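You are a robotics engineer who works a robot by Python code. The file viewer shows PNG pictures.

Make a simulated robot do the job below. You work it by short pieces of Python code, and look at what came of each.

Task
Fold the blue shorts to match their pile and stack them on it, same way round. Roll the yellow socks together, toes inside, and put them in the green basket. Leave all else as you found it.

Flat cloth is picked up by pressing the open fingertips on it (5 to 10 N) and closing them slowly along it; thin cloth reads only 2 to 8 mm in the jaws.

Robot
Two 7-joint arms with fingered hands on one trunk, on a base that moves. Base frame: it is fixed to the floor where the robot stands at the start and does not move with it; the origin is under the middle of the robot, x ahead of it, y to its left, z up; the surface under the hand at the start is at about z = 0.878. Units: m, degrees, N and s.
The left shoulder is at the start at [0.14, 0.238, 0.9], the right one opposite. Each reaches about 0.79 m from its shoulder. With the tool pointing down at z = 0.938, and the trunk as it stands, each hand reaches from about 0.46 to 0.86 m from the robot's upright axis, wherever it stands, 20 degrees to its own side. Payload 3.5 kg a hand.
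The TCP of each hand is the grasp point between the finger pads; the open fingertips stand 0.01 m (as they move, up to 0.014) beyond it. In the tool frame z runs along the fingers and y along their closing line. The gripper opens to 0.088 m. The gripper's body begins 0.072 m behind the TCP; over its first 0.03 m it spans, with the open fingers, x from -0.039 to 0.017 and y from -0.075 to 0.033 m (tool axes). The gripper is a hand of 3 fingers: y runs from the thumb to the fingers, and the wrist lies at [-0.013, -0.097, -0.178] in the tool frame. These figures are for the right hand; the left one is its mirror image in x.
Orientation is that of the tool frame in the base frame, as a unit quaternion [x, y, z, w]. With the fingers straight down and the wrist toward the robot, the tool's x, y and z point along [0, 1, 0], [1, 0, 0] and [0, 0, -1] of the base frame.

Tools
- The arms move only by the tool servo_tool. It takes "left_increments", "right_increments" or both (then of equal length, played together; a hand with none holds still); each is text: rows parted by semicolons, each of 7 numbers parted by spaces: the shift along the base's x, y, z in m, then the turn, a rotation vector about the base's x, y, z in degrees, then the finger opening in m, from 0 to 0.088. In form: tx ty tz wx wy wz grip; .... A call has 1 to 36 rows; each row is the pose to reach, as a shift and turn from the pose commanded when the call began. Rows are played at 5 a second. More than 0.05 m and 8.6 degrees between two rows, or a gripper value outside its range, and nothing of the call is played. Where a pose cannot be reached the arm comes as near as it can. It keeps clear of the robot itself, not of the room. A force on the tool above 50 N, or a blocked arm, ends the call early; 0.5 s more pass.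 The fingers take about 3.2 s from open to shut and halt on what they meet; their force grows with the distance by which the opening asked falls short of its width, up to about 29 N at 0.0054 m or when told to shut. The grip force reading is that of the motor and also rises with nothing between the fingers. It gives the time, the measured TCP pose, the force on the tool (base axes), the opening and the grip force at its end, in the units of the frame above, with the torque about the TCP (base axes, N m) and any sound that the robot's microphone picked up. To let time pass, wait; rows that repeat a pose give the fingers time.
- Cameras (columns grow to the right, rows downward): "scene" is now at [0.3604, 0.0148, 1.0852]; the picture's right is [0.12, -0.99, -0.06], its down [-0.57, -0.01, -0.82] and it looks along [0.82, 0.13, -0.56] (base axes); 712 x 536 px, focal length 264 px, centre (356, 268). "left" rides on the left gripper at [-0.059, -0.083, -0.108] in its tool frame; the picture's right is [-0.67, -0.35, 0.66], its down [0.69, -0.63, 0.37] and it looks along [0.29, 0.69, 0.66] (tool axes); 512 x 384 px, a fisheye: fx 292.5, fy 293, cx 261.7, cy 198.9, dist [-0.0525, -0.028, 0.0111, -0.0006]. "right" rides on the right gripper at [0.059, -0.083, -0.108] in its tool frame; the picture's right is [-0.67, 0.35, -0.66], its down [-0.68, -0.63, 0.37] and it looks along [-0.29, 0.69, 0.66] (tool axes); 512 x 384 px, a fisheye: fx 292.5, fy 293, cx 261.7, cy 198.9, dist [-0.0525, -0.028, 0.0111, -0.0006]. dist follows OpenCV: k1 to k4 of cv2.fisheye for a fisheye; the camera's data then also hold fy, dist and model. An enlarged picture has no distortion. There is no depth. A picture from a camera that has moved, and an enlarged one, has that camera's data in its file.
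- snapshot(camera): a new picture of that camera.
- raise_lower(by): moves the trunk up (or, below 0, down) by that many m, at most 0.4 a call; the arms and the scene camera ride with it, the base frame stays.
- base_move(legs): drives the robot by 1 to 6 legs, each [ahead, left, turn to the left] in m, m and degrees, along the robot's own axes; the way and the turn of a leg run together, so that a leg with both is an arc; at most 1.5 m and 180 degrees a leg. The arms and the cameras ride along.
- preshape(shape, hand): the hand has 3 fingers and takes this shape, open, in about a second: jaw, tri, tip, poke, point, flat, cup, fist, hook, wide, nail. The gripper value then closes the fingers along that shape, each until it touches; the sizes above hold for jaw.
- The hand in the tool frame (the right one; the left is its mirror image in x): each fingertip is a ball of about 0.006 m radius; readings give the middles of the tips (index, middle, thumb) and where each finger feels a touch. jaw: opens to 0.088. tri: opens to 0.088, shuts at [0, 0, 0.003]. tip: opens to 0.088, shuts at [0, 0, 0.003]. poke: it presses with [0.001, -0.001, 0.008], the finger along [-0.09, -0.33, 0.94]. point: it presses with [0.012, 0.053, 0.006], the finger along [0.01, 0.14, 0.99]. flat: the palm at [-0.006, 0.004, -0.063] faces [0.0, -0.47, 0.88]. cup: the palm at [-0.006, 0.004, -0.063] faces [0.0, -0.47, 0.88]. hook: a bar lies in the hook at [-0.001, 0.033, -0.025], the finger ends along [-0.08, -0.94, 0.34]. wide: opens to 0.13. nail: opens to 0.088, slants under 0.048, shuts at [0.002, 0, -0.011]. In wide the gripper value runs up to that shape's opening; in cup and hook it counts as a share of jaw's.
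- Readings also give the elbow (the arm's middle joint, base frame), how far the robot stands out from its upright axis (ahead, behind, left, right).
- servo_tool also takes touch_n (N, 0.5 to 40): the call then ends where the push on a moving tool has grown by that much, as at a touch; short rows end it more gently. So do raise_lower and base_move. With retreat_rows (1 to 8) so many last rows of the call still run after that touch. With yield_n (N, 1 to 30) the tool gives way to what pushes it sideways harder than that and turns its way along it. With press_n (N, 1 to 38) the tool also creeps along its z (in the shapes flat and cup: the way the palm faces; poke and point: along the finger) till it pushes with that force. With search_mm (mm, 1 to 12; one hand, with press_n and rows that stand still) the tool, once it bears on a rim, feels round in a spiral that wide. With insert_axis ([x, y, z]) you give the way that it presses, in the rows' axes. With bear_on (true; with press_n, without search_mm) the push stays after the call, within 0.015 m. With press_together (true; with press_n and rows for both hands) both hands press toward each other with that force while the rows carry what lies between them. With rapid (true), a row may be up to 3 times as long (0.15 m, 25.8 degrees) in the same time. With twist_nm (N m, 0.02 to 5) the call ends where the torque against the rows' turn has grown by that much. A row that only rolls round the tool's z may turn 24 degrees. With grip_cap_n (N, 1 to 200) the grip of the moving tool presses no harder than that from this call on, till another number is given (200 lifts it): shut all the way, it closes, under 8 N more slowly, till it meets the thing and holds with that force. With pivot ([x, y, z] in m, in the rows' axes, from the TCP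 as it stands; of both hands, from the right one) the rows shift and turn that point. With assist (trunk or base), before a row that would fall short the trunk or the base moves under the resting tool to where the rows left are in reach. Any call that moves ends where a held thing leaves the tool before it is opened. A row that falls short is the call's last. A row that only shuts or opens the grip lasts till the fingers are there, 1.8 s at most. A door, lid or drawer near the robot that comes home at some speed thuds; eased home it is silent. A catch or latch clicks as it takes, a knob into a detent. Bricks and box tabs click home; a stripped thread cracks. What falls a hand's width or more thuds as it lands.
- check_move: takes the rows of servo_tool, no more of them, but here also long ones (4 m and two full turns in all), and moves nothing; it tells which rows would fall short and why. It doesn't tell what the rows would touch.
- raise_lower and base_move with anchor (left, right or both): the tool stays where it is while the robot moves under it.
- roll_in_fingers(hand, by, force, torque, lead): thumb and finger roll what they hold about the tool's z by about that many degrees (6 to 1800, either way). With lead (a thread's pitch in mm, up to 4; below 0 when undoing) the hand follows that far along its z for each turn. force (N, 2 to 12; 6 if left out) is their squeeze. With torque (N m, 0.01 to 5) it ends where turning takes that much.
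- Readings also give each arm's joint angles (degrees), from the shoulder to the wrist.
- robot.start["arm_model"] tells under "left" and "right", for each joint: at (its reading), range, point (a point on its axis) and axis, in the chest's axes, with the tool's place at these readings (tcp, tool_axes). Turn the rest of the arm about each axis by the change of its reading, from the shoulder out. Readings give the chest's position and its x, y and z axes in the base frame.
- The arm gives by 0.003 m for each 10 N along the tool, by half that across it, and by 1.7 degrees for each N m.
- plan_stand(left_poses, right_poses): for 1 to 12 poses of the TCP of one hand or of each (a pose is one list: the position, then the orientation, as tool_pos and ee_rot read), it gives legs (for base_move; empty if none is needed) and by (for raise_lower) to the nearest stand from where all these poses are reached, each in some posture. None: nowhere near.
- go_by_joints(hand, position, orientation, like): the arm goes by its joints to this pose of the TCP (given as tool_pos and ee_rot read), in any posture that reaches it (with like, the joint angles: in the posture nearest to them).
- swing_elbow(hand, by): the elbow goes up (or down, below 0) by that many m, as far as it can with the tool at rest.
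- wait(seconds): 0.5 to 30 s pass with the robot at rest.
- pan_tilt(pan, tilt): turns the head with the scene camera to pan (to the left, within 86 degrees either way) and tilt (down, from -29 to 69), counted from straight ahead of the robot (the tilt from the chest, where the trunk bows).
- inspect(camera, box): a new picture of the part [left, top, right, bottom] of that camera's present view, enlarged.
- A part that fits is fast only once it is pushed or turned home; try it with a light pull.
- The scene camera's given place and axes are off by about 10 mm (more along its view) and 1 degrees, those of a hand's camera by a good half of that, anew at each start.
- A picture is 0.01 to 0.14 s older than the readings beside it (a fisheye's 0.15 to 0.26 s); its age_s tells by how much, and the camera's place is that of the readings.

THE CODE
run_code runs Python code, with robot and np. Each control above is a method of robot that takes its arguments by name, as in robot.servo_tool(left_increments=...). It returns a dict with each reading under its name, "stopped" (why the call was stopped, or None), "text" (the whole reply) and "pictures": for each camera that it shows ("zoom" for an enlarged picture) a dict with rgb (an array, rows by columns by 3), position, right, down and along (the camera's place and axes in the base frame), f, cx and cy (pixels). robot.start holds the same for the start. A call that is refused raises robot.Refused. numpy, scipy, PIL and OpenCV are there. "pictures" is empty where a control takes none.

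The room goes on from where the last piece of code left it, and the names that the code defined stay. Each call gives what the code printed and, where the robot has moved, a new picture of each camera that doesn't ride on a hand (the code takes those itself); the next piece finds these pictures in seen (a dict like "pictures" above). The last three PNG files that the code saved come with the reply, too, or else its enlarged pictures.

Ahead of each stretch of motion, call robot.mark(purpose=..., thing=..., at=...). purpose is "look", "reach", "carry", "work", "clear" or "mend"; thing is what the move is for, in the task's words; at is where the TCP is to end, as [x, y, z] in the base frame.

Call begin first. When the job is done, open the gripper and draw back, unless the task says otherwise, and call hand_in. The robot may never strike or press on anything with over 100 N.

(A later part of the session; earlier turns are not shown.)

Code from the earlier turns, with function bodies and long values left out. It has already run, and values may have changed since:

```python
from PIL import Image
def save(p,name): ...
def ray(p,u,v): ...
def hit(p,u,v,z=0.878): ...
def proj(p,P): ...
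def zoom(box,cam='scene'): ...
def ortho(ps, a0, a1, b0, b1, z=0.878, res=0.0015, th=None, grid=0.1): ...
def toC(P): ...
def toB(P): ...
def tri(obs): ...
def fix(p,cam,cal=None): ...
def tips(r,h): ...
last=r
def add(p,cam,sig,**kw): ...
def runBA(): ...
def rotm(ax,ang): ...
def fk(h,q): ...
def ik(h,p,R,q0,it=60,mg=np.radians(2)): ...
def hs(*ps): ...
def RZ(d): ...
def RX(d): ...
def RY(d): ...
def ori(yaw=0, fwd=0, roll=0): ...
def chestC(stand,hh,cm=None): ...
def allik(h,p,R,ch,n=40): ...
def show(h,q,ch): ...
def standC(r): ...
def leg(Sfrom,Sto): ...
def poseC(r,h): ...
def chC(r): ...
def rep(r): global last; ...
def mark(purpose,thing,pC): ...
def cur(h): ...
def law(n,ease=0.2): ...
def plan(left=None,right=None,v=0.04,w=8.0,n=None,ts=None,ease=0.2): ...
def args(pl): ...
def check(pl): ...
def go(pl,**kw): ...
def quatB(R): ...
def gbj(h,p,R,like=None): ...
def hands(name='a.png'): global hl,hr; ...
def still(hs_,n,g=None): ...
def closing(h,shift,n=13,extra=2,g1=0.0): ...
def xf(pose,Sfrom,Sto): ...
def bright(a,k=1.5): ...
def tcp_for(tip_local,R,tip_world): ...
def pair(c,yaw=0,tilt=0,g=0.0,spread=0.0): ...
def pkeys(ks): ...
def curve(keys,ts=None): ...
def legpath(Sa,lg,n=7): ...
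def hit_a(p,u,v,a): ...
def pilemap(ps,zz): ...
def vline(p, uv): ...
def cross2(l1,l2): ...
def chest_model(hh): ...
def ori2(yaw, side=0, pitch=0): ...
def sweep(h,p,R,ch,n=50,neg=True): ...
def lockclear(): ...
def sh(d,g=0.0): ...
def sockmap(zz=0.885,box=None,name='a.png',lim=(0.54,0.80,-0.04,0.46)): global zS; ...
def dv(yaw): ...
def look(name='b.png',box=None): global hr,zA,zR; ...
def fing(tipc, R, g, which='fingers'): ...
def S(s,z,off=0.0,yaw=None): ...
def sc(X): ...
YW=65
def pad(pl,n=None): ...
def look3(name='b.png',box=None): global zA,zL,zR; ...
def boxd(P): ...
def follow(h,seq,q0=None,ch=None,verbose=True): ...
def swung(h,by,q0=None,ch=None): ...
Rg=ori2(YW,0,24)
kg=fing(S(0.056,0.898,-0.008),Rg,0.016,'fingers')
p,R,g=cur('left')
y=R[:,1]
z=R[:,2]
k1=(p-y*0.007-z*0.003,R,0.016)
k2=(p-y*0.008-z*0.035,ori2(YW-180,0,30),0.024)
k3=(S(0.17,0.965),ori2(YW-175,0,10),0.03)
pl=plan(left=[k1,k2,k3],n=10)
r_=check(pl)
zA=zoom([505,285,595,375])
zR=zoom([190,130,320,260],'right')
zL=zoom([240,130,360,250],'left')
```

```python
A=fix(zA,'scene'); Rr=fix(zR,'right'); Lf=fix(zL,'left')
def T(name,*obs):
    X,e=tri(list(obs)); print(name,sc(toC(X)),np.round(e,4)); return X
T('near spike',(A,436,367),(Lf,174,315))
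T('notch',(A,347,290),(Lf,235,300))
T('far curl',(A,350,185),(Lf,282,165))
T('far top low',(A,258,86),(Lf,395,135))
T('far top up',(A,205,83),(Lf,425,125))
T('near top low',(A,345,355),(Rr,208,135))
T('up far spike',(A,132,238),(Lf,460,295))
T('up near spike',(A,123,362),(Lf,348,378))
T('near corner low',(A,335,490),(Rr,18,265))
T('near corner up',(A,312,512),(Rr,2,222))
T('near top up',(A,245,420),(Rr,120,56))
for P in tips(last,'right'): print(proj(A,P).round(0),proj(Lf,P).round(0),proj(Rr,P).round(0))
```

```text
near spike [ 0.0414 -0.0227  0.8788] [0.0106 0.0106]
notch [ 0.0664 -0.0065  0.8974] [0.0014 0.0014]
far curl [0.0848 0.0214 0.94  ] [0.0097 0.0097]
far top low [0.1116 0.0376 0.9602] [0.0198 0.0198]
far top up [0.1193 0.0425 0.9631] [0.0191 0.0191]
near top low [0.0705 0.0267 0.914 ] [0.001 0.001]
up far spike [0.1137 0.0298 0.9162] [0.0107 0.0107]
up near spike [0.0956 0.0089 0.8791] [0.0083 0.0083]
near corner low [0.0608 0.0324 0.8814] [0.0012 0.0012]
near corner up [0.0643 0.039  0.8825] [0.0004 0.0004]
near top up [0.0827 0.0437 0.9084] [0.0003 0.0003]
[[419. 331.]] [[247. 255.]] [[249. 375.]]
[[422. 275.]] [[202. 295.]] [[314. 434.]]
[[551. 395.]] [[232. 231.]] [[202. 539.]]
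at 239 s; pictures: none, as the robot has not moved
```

```python
T('near spike',(A,436,367),(Lf,280,168))
T('notch',(A,347,290),(Lf,250,275))
T('far curl',(A,350,185),(Lf,174,315))
T('near top low',(A,345,355),(Lf,345,140))
T('up near spike',(A,123,362),(Lf,460,295))
T('up far spike',(A,132,238),(Lf,348,378))
T('far top up',(A,205,83),(Lf,165,465))
T('far top low',(A,258,86),(Lf,132,440))
# profile rays
for nm,uv in (('low ridge mid',(256,250)),('up ridge mid',(215,250)),('up front mid',(188,260)),('toe edge mid',(347,260))):
    d_=ray(A,*uv); o_=np.array(A['position']); nB=toB(np.array([-dv(YW)[1],dv(YW)[0],0]))
    t=((toB(S(0,0,-0.006))-o_)@nB)/(d_@nB); print(nm,sc(toC(o_+t*d_)))
```

```text
near spike [0.0562 0.0192 0.9108] [0.001 0.001]
notch [0.0685 0.0002 0.9029] [0. 0.]
far curl [ 0.0733 -0.0163  0.9132] [0.001 0.001]
near top low [0.0737 0.0342 0.9199] [0.0033 0.0033]
up near spike [0.1023 0.0322 0.8943] [0.0018 0.0018]
up far spike [0.1066 0.0068 0.9007] [0.0022 0.0022]
far top up [ 0.1012 -0.0341  0.9091] [0.0027 0.0027]
far top low [ 0.0914 -0.0382  0.9103] [0.0016 0.0016]
low ridge mid [ 0.0836 -0.006   0.8984]
up ridge mid [ 0.0898 -0.006   0.8943]
up front mid [ 0.0932 -0.006   0.8884]
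toe edge mid [ 0.0695 -0.006   0.9044]
at 239 s; pictures: none, as the robot has not moved
```

```python
kk=[fing(S(0.065,0.897,-0.007),ori2(YW,0,24),0.016),fing(S(0.073,0.909,-0.007),ori2(YW,0,24),0.021),fing(S(0.083,0.921,-0.007),ori2(YW,0,23),0.028),fing(S(0.099,0.921,-0.007),ori2(YW,0,22),0.04)]
pl=plan(right=kk,n=11,ease=0.1); follow('right',pl['right']); r_=check(pl)
assert 'every row' in r_['text']
mark('work','yellow socks',kk[-1][0]); go(pl)
print(np.round([sc(toC(t)) for t in tips(last,'right')],4))
def look4(sb=[490,275,600,375],rb=[170,130,330,290],lb=[220,130,380,290]):
    global zA,zR,zL,A,Rr,Lf
    zA=zoom(sb); zR=zoom(rb,'right'); zL=zoom(lb,'left'); A=fix(zA,'scene'); Rr=fix(zR,'right'); Lf=fix(zL,'left')
    Image.fromarray(bright(np.array(hs(zA,zR,zL)),1.25)).save('a.png')
look4()
```

```text
right min clear 0.067 at row 1/11 el [ 0.387 -0.265  0.974] | maxerr 0.0001 | end el [ 0.416 -0.254  0.984] q [ 67.  78. -34. 121. 124. -52.  -7.]
11 rows: every row is in reach
right fingertips at the last pose, as now bent (base frame): [[0.641, 0.23, 0.915], [0.654, 0.227, 0.916], [0.639, 0.203, 0.906]]
t 241.8 stopped None stand [ 0.194  0.271 -7.1  ]
  left [0.7064 0.1786 0.9645] z [-0.06 -0.16 -0.98] y [-0.34 -0.92  0.17] F [ 0.1 -1.5  2.8] w 0.0292 g 0.0 q [108.8, 48.8, -63.7, 87.9, 148.9, -77.0, -20.3] el [0.644 0.55  1.06 ]
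  right [0.671  0.0904 0.9142] z [ 0.16  0.34 -0.93] y [0.39 0.84 0.37] F [-0.3 -0.7  0.7] w 0.037 g 0.1 q [66.5, 78.1, -33.4, 121.7, 123.0, -52.3, -6.4] el [ 0.414 -0.254  0.984]
   > right joints allow a turn about the tool's z of: [110.0, -70.0]
   > stops so far: 2
[[ 0.0997  0.0002  0.9195]
 [ 0.0993 -0.0148  0.9199]
 [ 0.0503 -0.0053  0.902 ]]
at 242 s; pictures: scene, a.png
```

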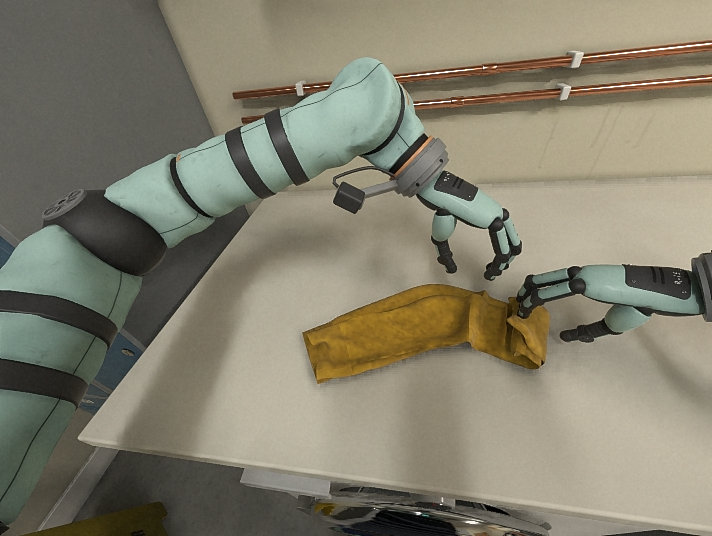

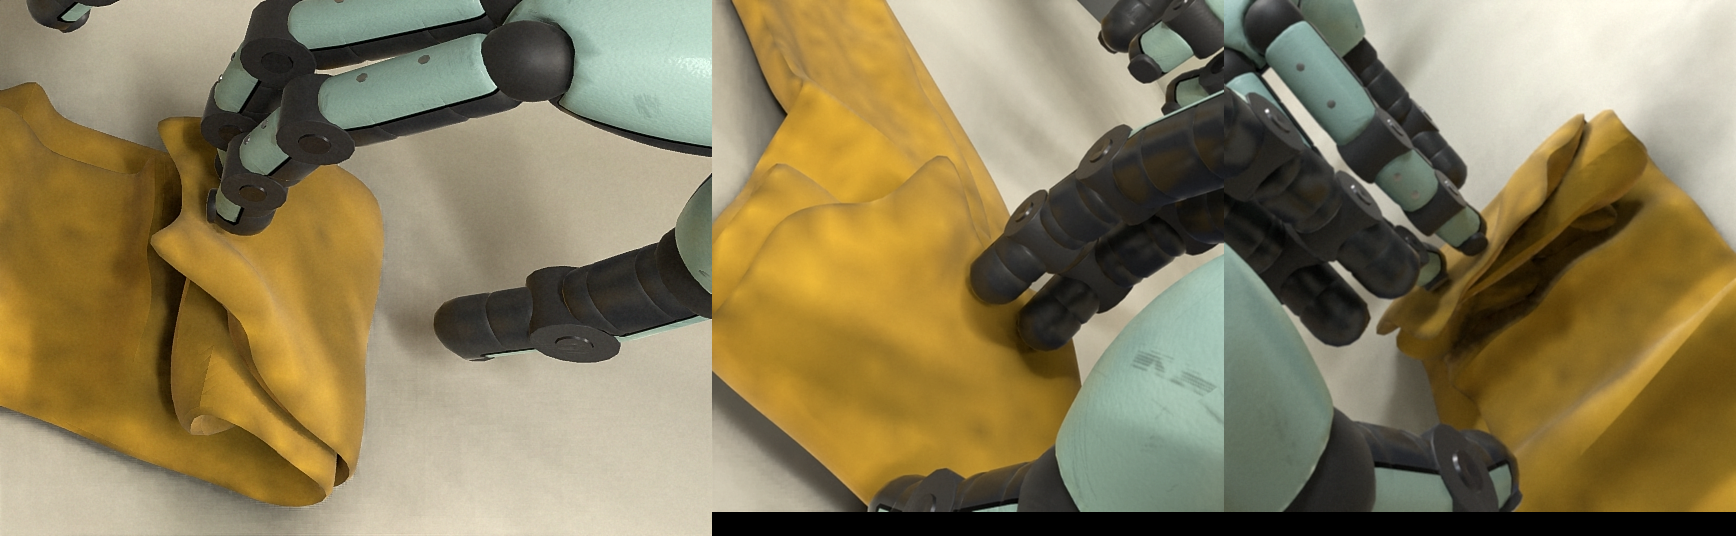

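```python
def ft(F,Tz,g,off=-0.006,yaw=None,Sf=None):
    # fingertips at F=(s,z), thumb tip at height Tz
    Sf=Sf or S; span=g+0.012; pit=np.degrees(np.arcsin((F[1]-Tz)/span))
    return fing(Sf(F[0],F[1],off),ori2(YW if yaw is None else yaw,0,pit),g)
kk=[ft((0.094,0.9055),0.887,0.032),ft((0.095,0.902),0.8895,0.017),ft((0.096,0.905),0.899,0.004)]
plR=plan(right=kk,n=13,ease=0.1); plR['right']+= [plR['right'][-1]]*2
parkL=(np.array([0.75,0.50,0.99]),ori2(-55,-35,4),0.04)
plL=plan(left=[(np.array([0.73,0.33,0.99]),ori2(-85,-15,5),0.035),parkL],n=15)
pl={**plR,**plL}; follow('right',pl['right']); o=follow('left',pl['left']); print([x[2].round(2).tolist() for x in o][::3]); r_=check(pl)
assert 'every row' in r_['text']
mark('work','yellow socks',kk[-1][0]); go(pl)
print(np.round([sc(toC(t)) for t in tips(last,'right')],4))
FOC=S(0.09,0.895); look()
```

```text
right min clear 0.058 at row 8/15 el [ 0.412 -0.254  0.965] | maxerr 0.0002 | end el [ 0.427 -0.248  0.976] q [ 68.  75. -36. 121. 119. -52.  -4.]
left min clear 0.100 at row 1/15 el [0.642 0.558 1.063] | maxerr 0.0001 | end el [0.436 0.76  1.108] q [106. 109. -67. 132.  96. -63.  20.]
[[0.64, 0.56, 1.06], [0.61, 0.63, 1.08], [0.56, 0.69, 1.1], [0.5, 0.73, 1.11], [0.45, 0.76, 1.11]]
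15 rows: every row is in reach
left fingertips at the last pose, as now bent (base frame): [[0.656, 0.616, 0.987], [0.664, 0.624, 0.995], [0.629, 0.649, 0.987]]
right fingertips at the last pose, as now bent (base frame): [[0.645, 0.254, 0.911], [0.659, 0.251, 0.911], [0.638, 0.206, 0.892]]
t 245.3 stopped None stand [ 0.194  0.271 -7.1  ]
  left [0.7499 0.5008 0.9908] z [ 0.5   0.28 -0.82] y [ 0.58 -0.81  0.07] F [-1.9 -4.4  0.2] w 0.0383 g 0.1 q [103.4, 108.9, -63.7, 132.2, 95.8, -62.9, 20.1] el [0.434 0.761 1.107]
  right [0.6753 0.1032 0.9049] z [ 0.15  0.34 -0.93] y [0.39 0.84 0.37] F [-0.1  0.2 -0.6] w 0.0081 g 24.6 q [68.0, 75.4, -35.8, 121.2, 119.5, -51.9, -4.0] el [ 0.426 -0.247  0.977]
   > left joints allow a turn about the tool's z of: [260.0, -80.0]
   > right joints allow a turn about the tool's z of: [110.0, -70.0]
   > stops so far: 2
[[ 0.0976 -0.0001  0.9073]
 [ 0.0978 -0.0122  0.9056]
 [ 0.0835 -0.0027  0.9035]]
at 245 s; pictures: scene, b.png
```

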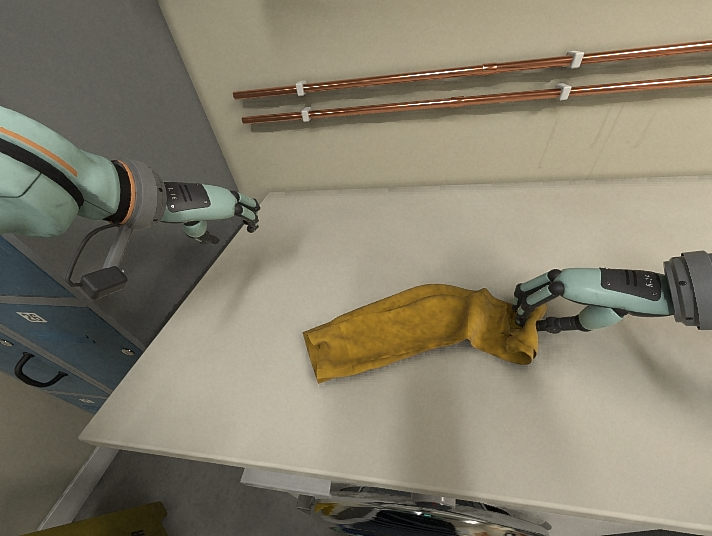

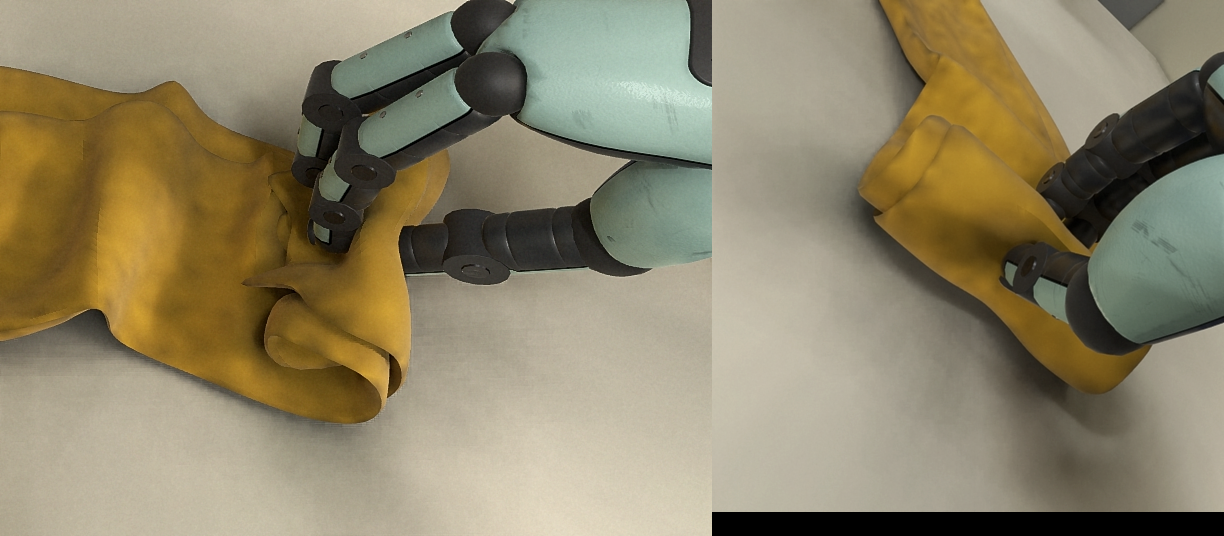

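```python
OF=-0.006
kk=[(S(0.076,0.916,OF),ori2(YW,0,-5),0.004),(S(0.088,0.919,OF),ori2(YW,0,-36),0.004),(S(0.104,0.909,OF),ori2(YW,0,-59),0.004)]
pl=plan(right=kk,w=7.0); o=follow('right',pl['right']); r_=check(pl)
assert 'every row' in r_['text'] and min(x[0] for x in o)>0.025
mark('work','yellow socks',kk[-1][0]); go(pl)
print(np.round([sc(toC(t)) for t in tips(last,'right')],4))
FOC=S(0.11,0.895); look()
```

```text
right min clear 0.063 at row 1/14 el [ 0.431 -0.246  0.983] | maxerr 0.0000 | end el [ 0.575 -0.029  1.115] q [ 125.   36.  -92.   80.  157. -130.   42.]
14 rows: every row is in reach
right fingertips at the last pose, as now bent (base frame): [[0.647, 0.247, 0.899], [0.66, 0.244, 0.899], [0.649, 0.241, 0.913]]
t 248.5 stopped None stand [ 0.194  0.271 -7.1  ]
  left [0.75   0.5011 0.9906] z [ 0.5   0.28 -0.82] y [ 0.58 -0.81  0.07] F [-1.8 -3.7  0.7] w 0.0383 g 0.1 q [103.5, 108.9, -63.6, 132.2, 95.9, -62.9, 20.1] el [0.434 0.761 1.107]
  right [0.6848 0.1179 0.9088] z [-0.36 -0.77 -0.52] y [ 0.22  0.47 -0.86] F [-2.5 -2.4  1.6] w 0.0024 g 0.5 q [125.6, 36.7, -91.7, 81.2, 156.8, -129.5, 42.1] el [ 0.574 -0.03   1.116]
   > right joints allow a turn about the tool's z of: [90.0, -10.0]
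   > stops so far: 2
[[ 0.1052 -0.0011  0.9004]
 [ 0.1054 -0.0147  0.8992]
 [ 0.0971 -0.0056  0.916 ]]
at 249 s; pictures: scene, b.png
```

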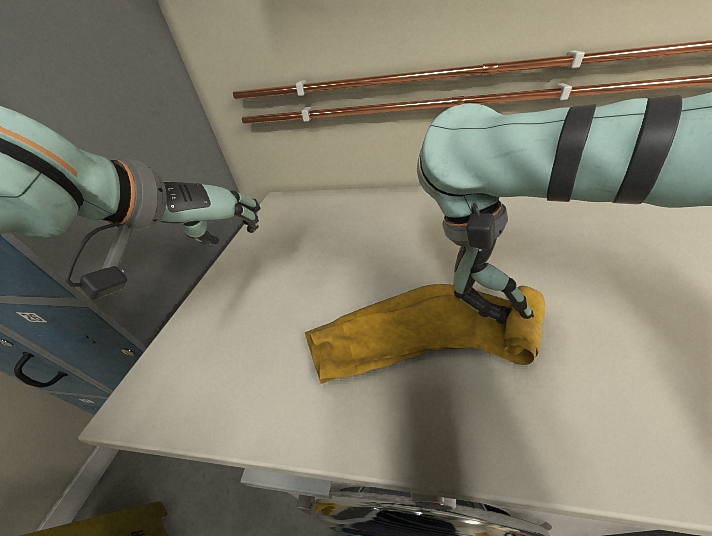

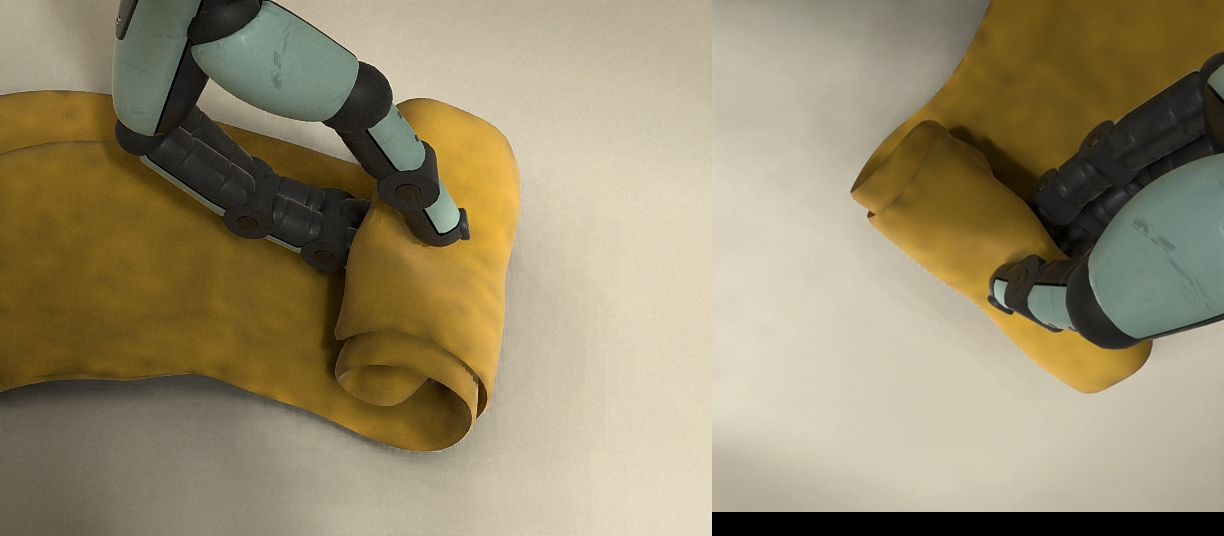

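```python
def FT(F,T_,off=-0.006,yaw=None,Sf=None):
    # pose from the fingertips' and the thumb tip's (s,z)
    Sf=Sf or S; ds,dz=F[0]-T_[0],F[1]-T_[1]; g=max(np.hypot(ds,dz)-0.012,0); pit=np.degrees(np.arctan2(dz,ds))
    return fing(Sf(T_[0],T_[1],off),ori2(YW if yaw is None else yaw,0,pit),g,'thumb')
kk=[FT((0.121,0.894),(0.102,0.916)),FT((0.148,0.895),(0.114,0.910)),FT((0.176,0.902),(0.133,0.905))]
pl=plan(right=kk,n=12,ease=0.1); o=follow('right',pl['right']); r_=check(pl)
assert 'every row' in r_['text'] and min(x[0] for x in o)>0.025
mark('work','yellow socks',kk[-1][0]); go(pl)
print(np.round([sc(toC(t)) for t in tips(last,'right')],4))
FOC=S(0.12,0.895); look()
```

```text
right min clear 0.077 at row 12/12 el [ 0.536 -0.156  1.02 ] | maxerr 0.0001 | end el [ 0.536 -0.156  1.02 ] q [ 97.  56. -55. 106. 119. -84.  24.]
12 rows: every row is in reach
right fingertips at the last pose, as now bent (base frame): [[0.66, 0.301, 0.901], [0.673, 0.297, 0.901], [0.66, 0.282, 0.903]]
t 252.1 stopped None stand [ 0.194  0.271 -7.1  ]
  left [0.75   0.5009 0.9907] z [ 0.5   0.28 -0.82] y [ 0.58 -0.81  0.07] F [-1.6 -3.6  0.8] w 0.0383 g 0.1 q [103.4, 108.9, -63.6, 132.2, 95.9, -62.9, 20.0] el [0.434 0.761 1.107]
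  right [0.7059 0.1626 0.9055] z [-0.03 -0.06 -1.  ] y [ 0.42  0.9  -0.07] F [-0.8 -0.3  0.6] w 0.0302 g 0.0 q [97.6, 56.3, -55.9, 106.3, 118.9, -82.9, 23.4] el [ 0.535 -0.158  1.023]
   > right joints allow a turn about the tool's z of: [150.0, -60.0]
   > stops so far: 2
[[ 0.1751 -0.002   0.9014]
 [ 0.1752 -0.0165  0.9011]
 [ 0.1323 -0.0063  0.9042]]
at 252 s; pictures: scene, b.png
```

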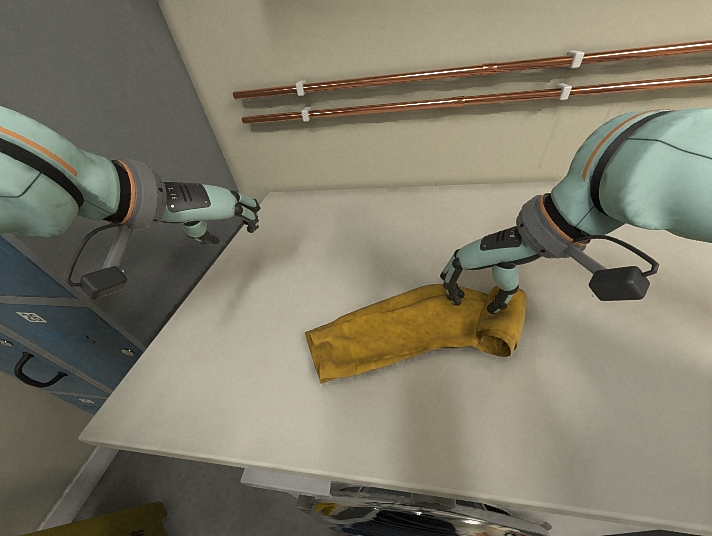

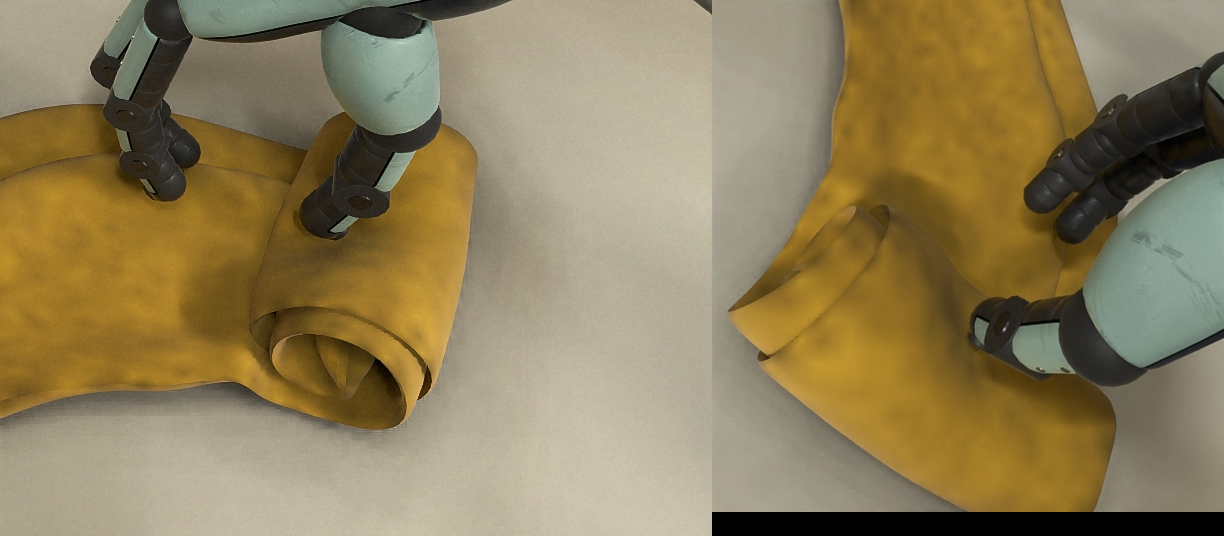

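```python
im=sockmap(0.884,box=[280,230,560,440],name='a.png',lim=(0.56,0.80,0.06,0.46))
A=fix(zA,'scene'); Rr=fix(zR,'right')
T('up near rear',(A,415,385),(Rr,18,312)); T('low near rear',(A,430,385),(Rr,48,355)); T('low near top',(A,330,308),(Rr,140,250))
for nm,uv,z in (('rear mid',(466,280),0.893),('rear far',(478,160),0.893),('front near',(252,325),0.893),('front mid',(275,225),0.893),('front far',(305,155),0.893),('far end',(400,115),0.90)):
    print(nm,sc(toC(hit(A,*uv,z=z))),toC(hit(A,*uv,z=z)).round(3))
def at(c,yaw,s,z,off=0): 
    d=dv(yaw); return np.array([c[0],c[1],z])+d*s+np.array([-d[1],d[0],0])*off
kk=[(S(0.14,0.935),ori2(65,0,8),0.04),(S(0.11,0.897,OF),ori2(65,0,22),0.04),(at((0.70,0.15),80,0,0.92),ori2(80,0,-20),0),(at((0.70,0.18),90,0,0.91),ori2(90,0,-59),0),(at((0.70,0.22),90,0,0.91),ori2(90,0,0),0.04),
 (at((0.70,0.18),95,0,0.897),ori2(95,0,22),0.04),(at((0.69,0.21),114,0,0.91),ori2(114,0,-59),0),(at((0.67,0.25),114,0,0.91),ori2(114,0,0),0.04),(at((0.69,0.20),114,0,0.897),ori2(114,0,22),0.04),(at((0.69,0.21),114,0,0.91),ori2(114,0,-59),0)]
pl=plan(right=kk); check(pl)
for hh in (0.10,0.16,0.20,0.24):
    o=follow('right',pl['right'],ch=chestC(standC(last),hh)); print(hh,[float(round(x[0],2)) for x in o][::3])
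```

```text
up near rear [0.0986 0.0422 0.9061] [0.0032 0.0032]
low near rear [0.0955 0.0321 0.8965] [0.0014 0.0014]
low near top [0.1216 0.0313 0.9084] [0.0038 0.0038]
rear mid [ 0.0929 -0.0113  0.893 ] [0.684 0.105 0.893]
rear far [ 0.0962 -0.0604  0.893 ] [0.73  0.087 0.893]
front near [0.1406 0.0312 0.893 ] [0.666 0.166 0.893]
front mid [ 0.1434 -0.0073  0.893 ] [0.702 0.152 0.893]
front far [ 0.142  -0.0396  0.893 ] [0.731 0.137 0.893]
far end [ 0.1203 -0.0625  0.9   ] [0.742 0.108 0.9  ]
67 rows: every row is in reach
right fingertips at the last pose, as now bent (base frame): [[0.629, 0.34, 0.89], [0.642, 0.348, 0.89], [0.646, 0.324, 0.927]]
right min clear -0.020 at row 31/67 el [ 0.531 -0.152  0.923] | maxerr 0.0003 | end el [0.589 0.031 1.105] q [ 125.   25.  -82.   87.  142. -129.   13.]
0.1 [0.08, 0.07, 0.03, 0.04, 0.08, 0.12, 0.13, 0.13, 0.1, 0.05, -0.02, 0.05, 0.1, 0.13, 0.12, 0.09, 0.03, -0.01, 0.05, 0.09, 0.11, 0.13, 0.13]
right min clear 0.025 at row 31/67 el [ 0.502 -0.139  0.968] | maxerr 0.0003 | end el [0.573 0.039 1.128] q [ 113.   20.  -85.   83.  129. -121.    6.]
0.16 [0.11, 0.1, 0.07, 0.08, 0.11, 0.16, 0.18, 0.17, 0.14, 0.08, 0.03, 0.08, 0.14, 0.17, 0.17, 0.13, 0.07, 0.04, 0.09, 0.13, 0.16, 0.16, 0.16]
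right min clear 0.058 at row 31/67 el [ 0.486 -0.124  1.   ] | maxerr 0.0003 | end el [0.557 0.047 1.143] q [ 104.   16.  -86.   77.  121. -116.    0.]
0.2 [0.13, 0.13, 0.1, 0.11, 0.14, 0.18, 0.18, 0.17, 0.16, 0.11, 0.06, 0.11, 0.16, 0.17, 0.18, 0.15, 0.1, 0.08, 0.12, 0.15, 0.17, 0.16, 0.16]
right min clear 0.093 at row 31/67 el [ 0.472 -0.104  1.032] | maxerr 0.0003 | end el [0.538 0.059 1.157] q [  97.   11.  -88.   70.  114. -111.   -6.]
0.24 [0.16, 0.15, 0.11, 0.13, 0.16, 0.19, 0.18, 0.17, 0.18, 0.14, 0.09, 0.14, 0.18, 0.17, 0.18, 0.17, 0.13, 0.11, 0.15, 0.17, 0.17, 0.16, 0.16]
at 252 s; pictures: scene, a.png
```

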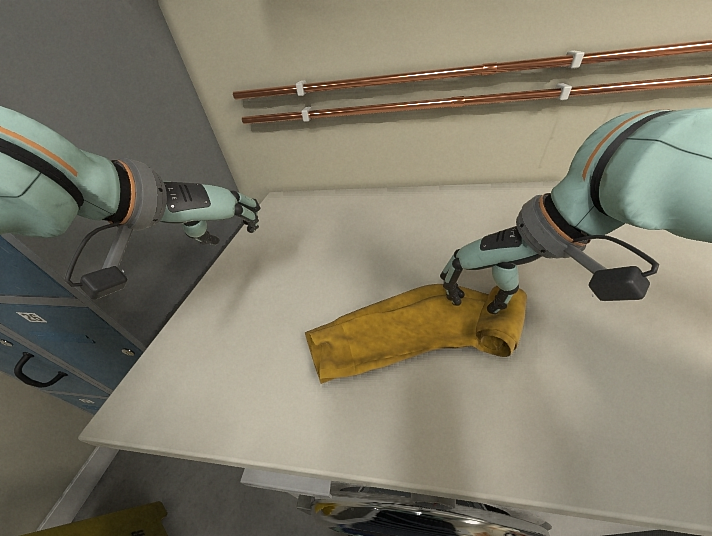

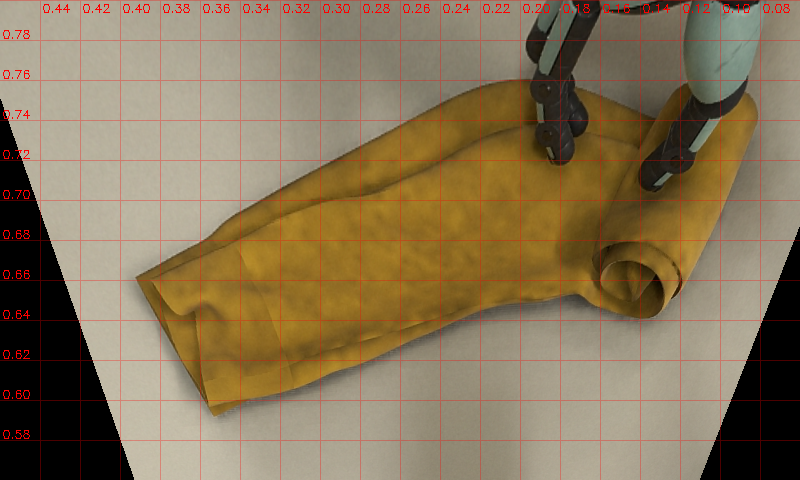

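```python
mark('reach','yellow socks',S(0.103,0.922,-0.01))
rep(robot.raise_lower(by=0.11,anchor='right')); print(last['trunk travel left (down, up)'])
OF=-0.010
kk=[FT((0.172,0.922),(0.129,0.922),OF),FT((0.145,0.934),(0.098,0.926),OF),FT((0.124,0.929),(0.079,0.912),OF)]
pl=plan(right=kk,n=8); o=follow('right',pl['right']); r_=check(pl)
assert 'every row' in r_['text'] and min(x[0] for x in o)>0.025
go(pl)
print(np.round([sc(toC(t)) for t in tips(last,'right')],4))
FOC=S(0.12,0.895); look()
```

```text
t 254.8 stopped None stand [ 0.194  0.271 -7.1  ]
  left [0.7501 0.5013 1.0991] z [ 0.51  0.28 -0.81] y [ 0.57 -0.82  0.07] F [-1.4 -1.4  1.9] w 0.0383 g 0.0 q [72.5, 94.2, -44.3, 122.8, 90.2, -66.6, 18.5] el [0.435 0.759 1.201]
  right [0.7058 0.1631 0.9047] z [-0.03 -0.06 -1.  ] y [ 0.42  0.9  -0.07] F [-0.3  0.3 -0.1] w 0.0302 g 0.0 q [75.9, 44.8, -60.5, 93.1, 105.1, -72.1, 7.3] el [ 0.49  -0.133  1.077]
   > stops so far: 2
[-0.209, 0.245]
right min clear 0.110 at row 8/8 el [ 0.404 -0.203  1.027] | maxerr 0.0002 | end el [ 0.404 -0.203  1.027] q [ 53.  56. -42. 104. 112. -53. -19.]
8 rows: every row is in reach
right fingertips at the last pose, as now bent (base frame): [[0.653, 0.26, 0.928], [0.668, 0.256, 0.928], [0.648, 0.22, 0.913]]
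t 256.9 stopped None stand [ 0.194  0.271 -7.1  ]
  left [0.7499 0.5008 1.0999] z [ 0.51  0.28 -0.81] y [ 0.57 -0.82  0.07] F [-1.4 -1.4  1.9] w 0.0383 g 0.1 q [72.6, 94.2, -44.3, 122.8, 90.3, -66.6, 18.5] el [0.435 0.759 1.201]
  right [0.6866 0.112  0.9229] z [ 0.15  0.32 -0.94] y [0.4  0.85 0.35] F [0.3 1.  0.2] w 0.0351 g 0.1 q [53.4, 56.6, -42.0, 103.9, 111.8, -53.0, -18.3] el [ 0.404 -0.203  1.028]
   > right joints allow a turn about the tool's z of: [110.0, -230.0]
   > stops so far: 2
[[ 0.1238 -0.0056  0.9276]
 [ 0.1242 -0.0194  0.928 ]
 [ 0.0788 -0.0105  0.9113]]
at 257 s; pictures: scene, b.png
```

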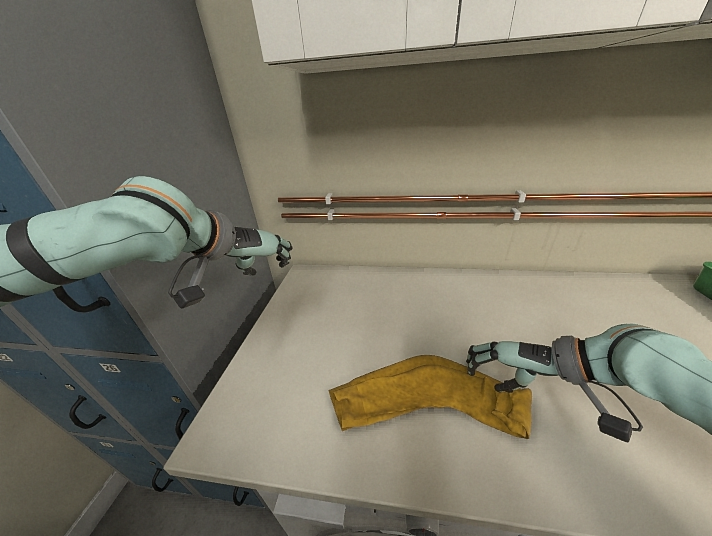

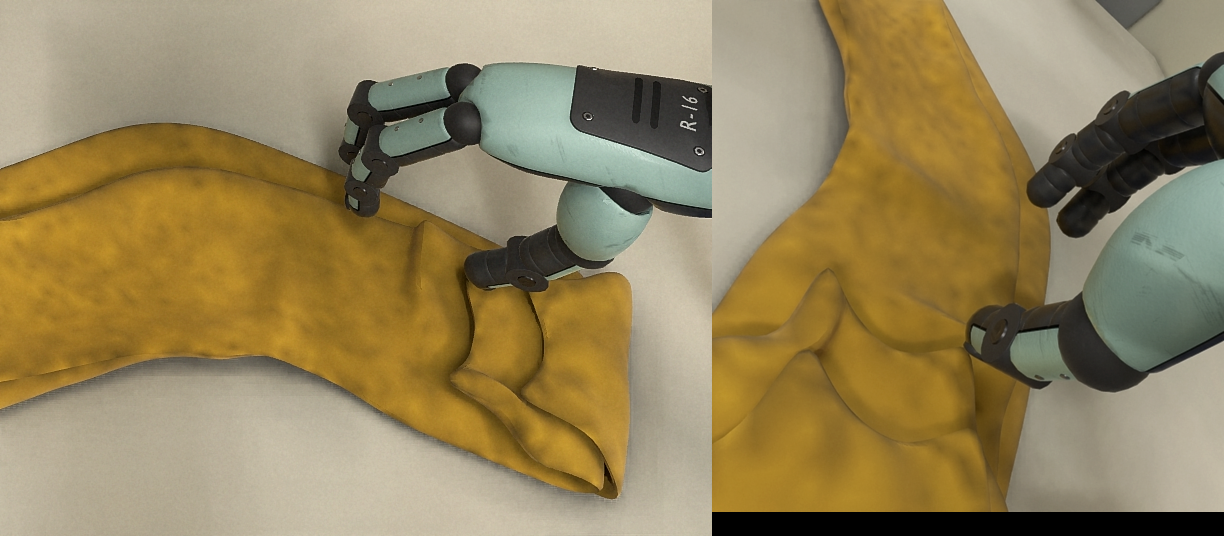

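```python
zA=zoom([465,365,565,450]); A=fix(zA,'scene')
Image.fromarray(zA['rgb']).save('b.png')
im2=ortho([A],0.59,0.75,0.02,0.20,z=0.888,res=0.0003,grid=0.02); Image.fromarray(im2).save('a.png')
print(toC(A['position']).round(3)); print([ (proj(A,P).round(0)) for P in tips(last,'right')])
```

```text
[0.379 0.273 1.345]
[array([[83., 49.]]), array([[93., 11.]]), array([[249., 146.]])]
at 257 s; pictures: b.png, a.png
```

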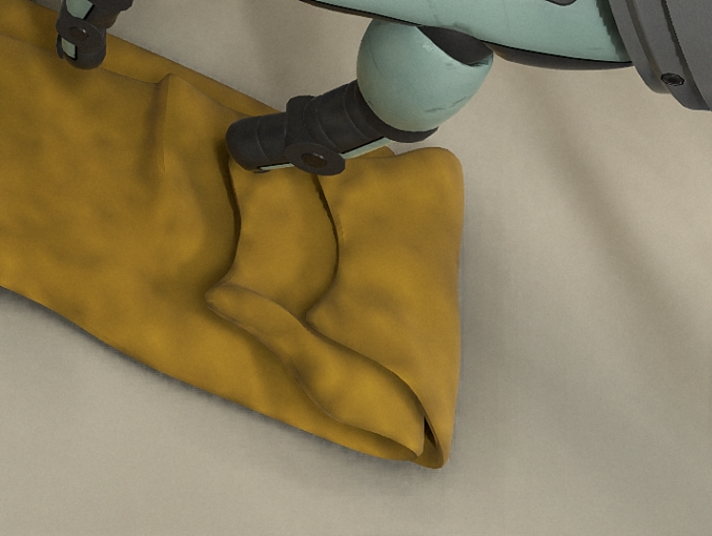

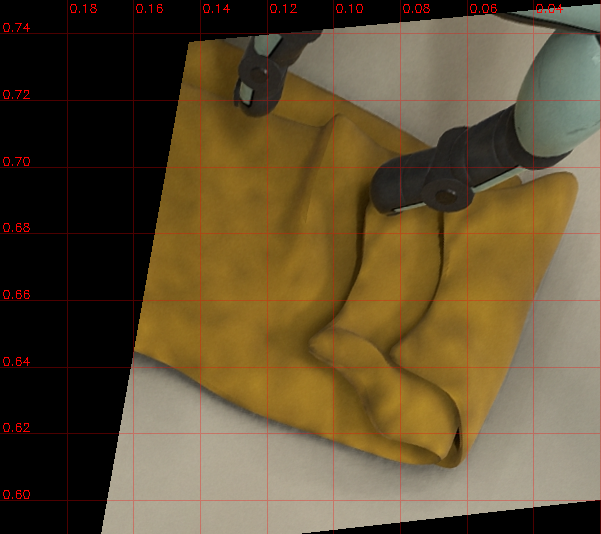

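```python
OF=-0.007; YW=66
def run(pl,minc=0.025,**kw):
    for h in pl:
        o=follow(h,pl[h],verbose=False); c=min(x[0] for x in o); assert c>minc,(h,c)
    r_=robot.check_move(**args({h:[s[i] for i in np.linspace(0,len(s)-1,min(36,len(s))).round().astype(int)] for h,s in pl.items()})); assert 'every row' in r_['text'],r_['text']
    r=go(pl,**kw); print('tips',np.round([sc(toC(t)) for t in tips(last,'right')],4).tolist()); return r
kk=[FT((0.060,0.922),(0.016,0.909),OF),FT((0.045,0.905),(0.007,0.896),OF),FT((0.0445,0.8945),(0.008,0.8862),OF)]
mark('reach','yellow socks',kk[-1][0]); run(plan(right=kk,n=9))
kk=[FT((0.0445,0.8945),(0.022,0.8868),OF),FT((0.046,0.896),(0.0325,0.891),OF)]
pl=plan(right=kk,n=8,ease=0.1); pl['right']+=[pl['right'][-1]]*2
mark('work','yellow socks',kk[-1][0]); run(pl)
FOC=S(0.05,0.895)
def look(name='b.png',w=50,rb=[120,130,340,350]):
    global zA,zR,A,Rr
    c=proj(fix(robot.snapshot(camera='scene')['pictures']['scene'],'scene'),toB(FOC))[0]
    zA=zoom([c[0]-w*1.2,c[1]-w*0.9,c[0]+w*1.2,c[1]+w*0.9]); zR=zoom(rb,'right'); A=fix(zA,'scene'); Rr=fix(zR,'right')
    Image.fromarray(bright(np.array(hs(zA,zR)),1.15)).save(name)
look()
```

```text
t 259.0 stopped None stand [ 0.194  0.271 -7.1  ]
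  left [0.7499 0.5007 1.1   ] z [ 0.51  0.28 -0.81] y [ 0.57 -0.82  0.07] F [-1.5 -1.5  1.9] w 0.0383 g 0.1 q [72.6, 94.2, -44.3, 122.8, 90.3, -66.7, 18.5] el [0.435 0.759 1.201]
  right [0.6517 0.0461 0.893 ] z [ 0.09  0.21 -0.97] y [0.4  0.89 0.23] F [-0.9 -1.4  1.4] w 0.023 g 0.0 q [46.9, 65.3, -40.1, 106.8, 117.0, -57.7, -23.3] el [ 0.362 -0.233  1.041]
   > right joints allow a turn about the tool's z of: [120.0, -230.0]
   > stops so far: 2
tips [[0.0435, -0.0021, 0.894], [0.0437, -0.0166, 0.8939], [0.0091, -0.007, 0.8856]]
t 261.8 stopped None stand [ 0.194  0.271 -7.1  ]
  left [0.7499 0.5008 1.1   ] z [ 0.51  0.28 -0.81] y [ 0.57 -0.82  0.07] F [-1.5 -1.4  1.9] w 0.0383 g 0.1 q [72.6, 94.2, -44.3, 122.8, 90.3, -66.7, 18.5] el [0.435 0.759 1.201]
  right [0.6568 0.0585 0.8948] z [ 0.13  0.32 -0.94] y [0.38 0.86 0.35] F [-1.2 -0.7 -0.3] w 0.0043 g 18.3 q [43.0, 62.4, -36.4, 105.3, 120.5, -54.6, -30.5] el [ 0.356 -0.229  1.021]
   > right joints allow a turn about the tool's z of: [20.0, -230.0]
   > stops so far: 2
tips [[0.0455, 0.0021, 0.8953], [0.047, -0.0158, 0.8956], [0.039, -0.0055, 0.8961]]
at 262 s; pictures: scene, b.png
```

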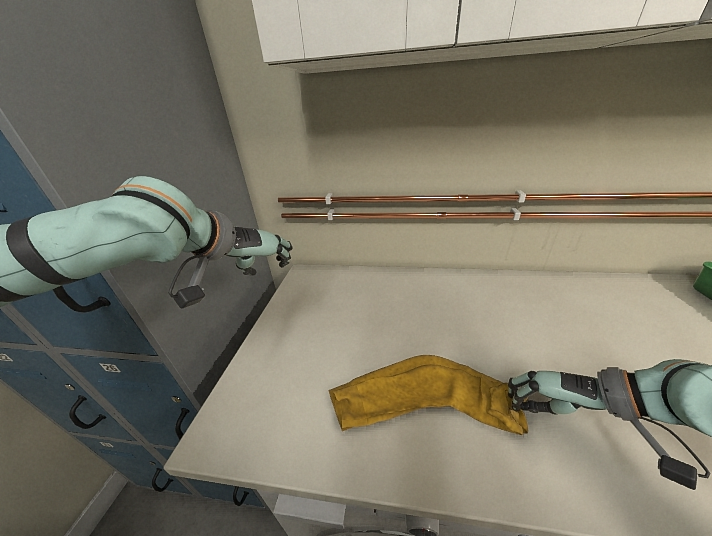

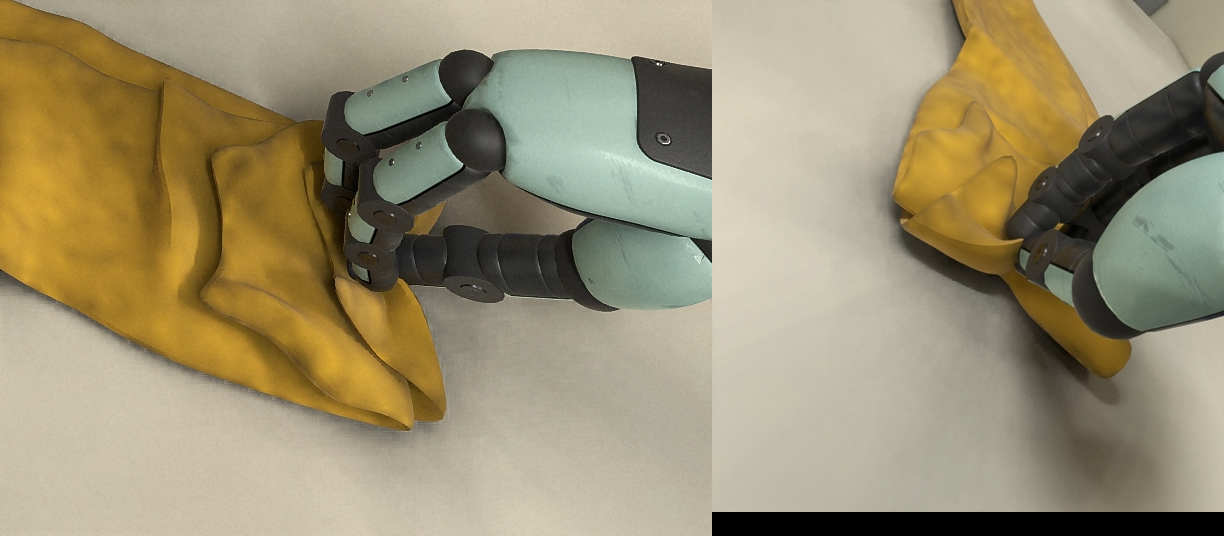

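```python
for nm,uv,z in (('up near spike',(203,297),0.889),('up notch',(222,225),0.889),('up near corner',(412,428),0.884),('low near corner',(444,417),0.884),('low near spike',(337,278),0.90)):
    print(nm,sc(toC(hit(A,*uv,z=z))))
z1=zoom([185,175,285,275],'right'); z2=zoom([495,385,550,440]); z3=zoom([300,60,500,260],'left')
Image.fromarray(bright(np.array(hs(z1,z2,z3)),1.3)).save('a.png')
```

```text
up near spike [0.0845 0.0256 0.889 ]
up notch [0.0834 0.0006 0.889 ]
up near corner [0.0311 0.0319 0.884 ]
low near corner [0.0241 0.0247 0.884 ]
low near spike [0.0549 0.0094 0.9   ]
at 262 s; pictures: a.png
```

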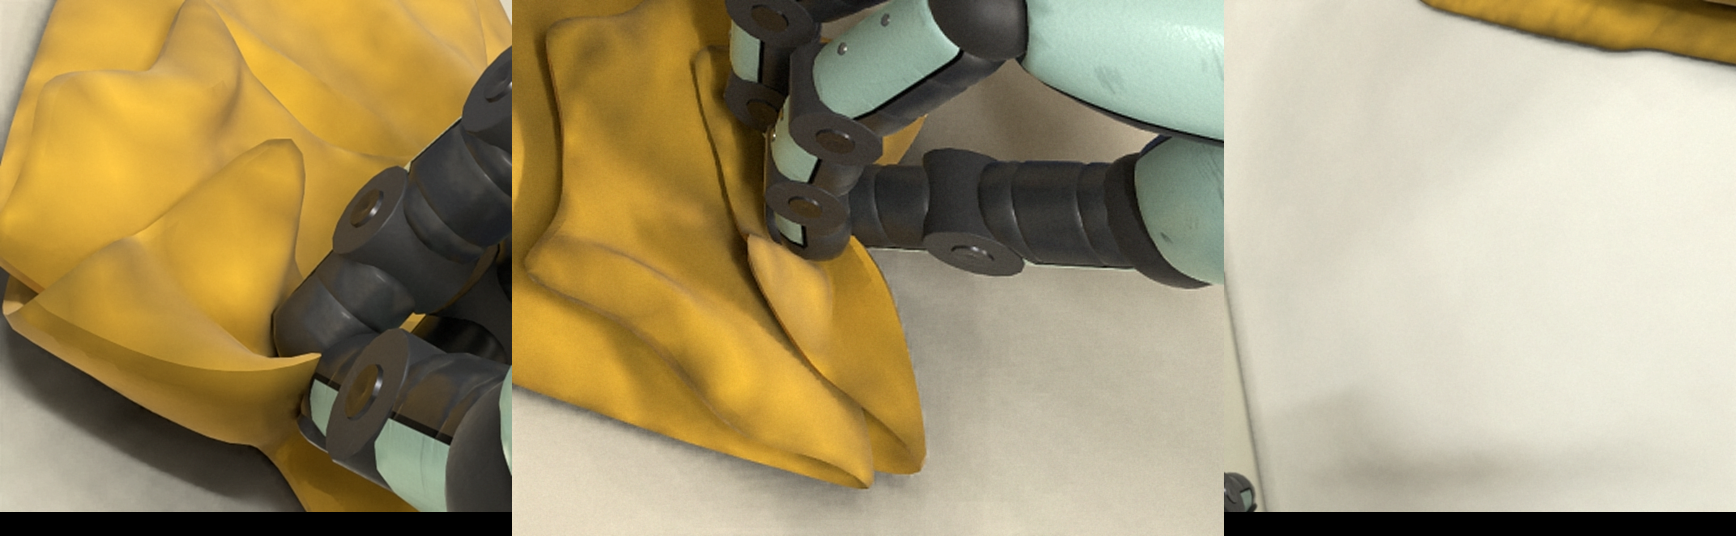

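```python
kk=[FT((0.047,0.902),(0.014,0.890),OF),FT((0.058,0.902),(0.011,0.890),OF),FT((0.0595,0.893),(0.012,0.8862),OF)]
mark('mend','yellow socks',kk[-1][0]); run(plan(right=kk,n=10,ease=0.1))
look()
```

```text
t 264.8 stopped None stand [ 0.194  0.271 -7.1  ]
  left [0.7498 0.5008 1.1001] z [ 0.51  0.28 -0.81] y [ 0.57 -0.82  0.07] F [-1.5 -1.6  1.8] w 0.0383 g 0.1 q [72.6, 94.2, -44.3, 122.8, 90.3, -66.7, 18.5] el [0.435 0.759 1.201]
  right [0.6562 0.0547 0.8919] z [ 0.07  0.13 -0.99] y [0.4  0.9  0.14] F [-0.3 -0.7  1.8] w 0.0351 g 0.1 q [52.2, 64.0, -44.3, 106.4, 113.1, -61.0, -16.3] el [ 0.381 -0.226  1.049]
   > right joints allow a turn about the tool's z of: [110.0, -230.0]
   > stops so far: 2
tips [[0.0597, -0.0026, 0.8928], [0.0602, -0.017, 0.8919], [0.0112, -0.0071, 0.8863]]
at 265 s; pictures: scene, b.png
```

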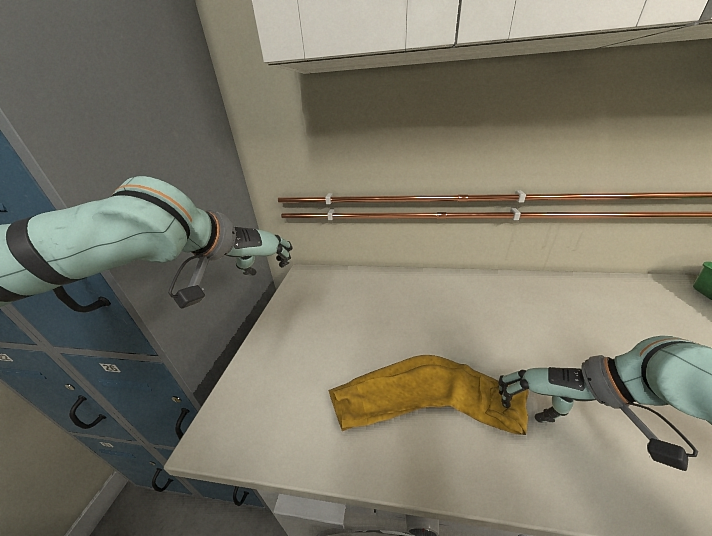

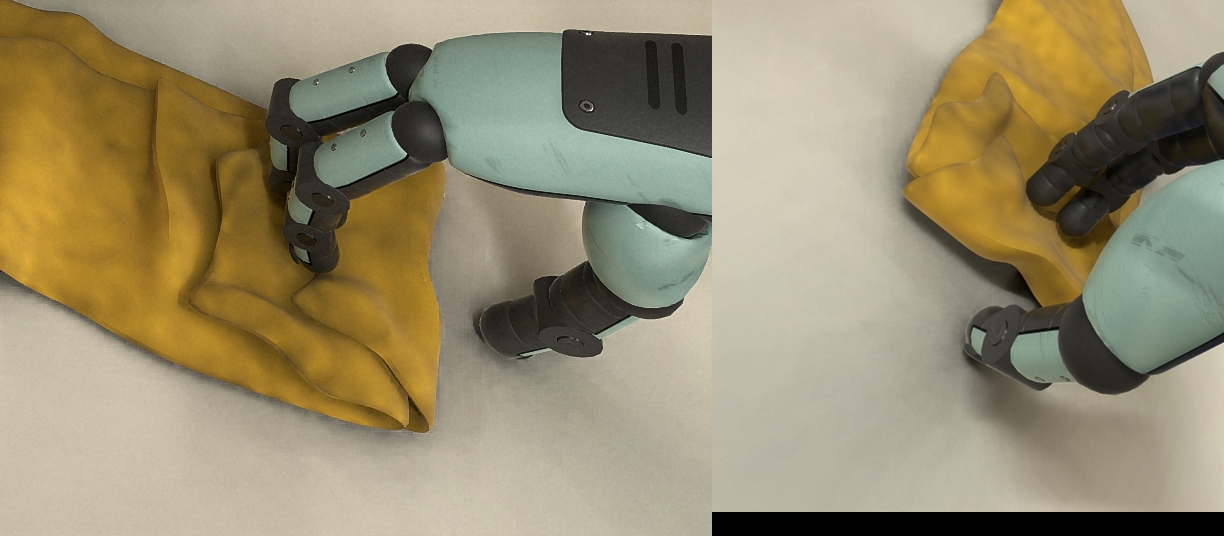

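```python
kk=[FT((0.0595,0.893),(0.030,0.8862),OF),FT((0.060,0.8945),(0.0455,0.8895),OF)]
pl=plan(right=kk,n=9,ease=0.1); pl['right']+=[pl['right'][-1]]*2
mark('work','yellow socks',kk[-1][0]); run(pl); look()
```

```text
t 267.5 stopped None stand [ 0.194  0.271 -7.1  ]
  left [0.75   0.5008 1.1   ] z [ 0.51  0.28 -0.81] y [ 0.57 -0.82  0.07] F [-1.6 -1.5  1.9] w 0.0383 g 0.0 q [72.6, 94.2, -44.3, 122.8, 90.3, -66.7, 18.5] el [0.435 0.759 1.201]
  right [0.6626 0.0706 0.8936] z [ 0.13  0.3  -0.95] y [0.39 0.86 0.32] F [ 0.2 -0.4  0.4] w 0.0035 g 9.6 q [45.6, 60.8, -38.6, 104.9, 117.3, -54.7, -26.8] el [ 0.369 -0.222  1.021]
   > right joints allow a turn about the tool's z of: [120.0, -230.0]
   > stops so far: 2
tips [[0.0619, 0.0001, 0.8928], [0.0597, -0.0162, 0.8931], [0.0489, -0.006, 0.8929]]
at 268 s; pictures: scene, b.png
```

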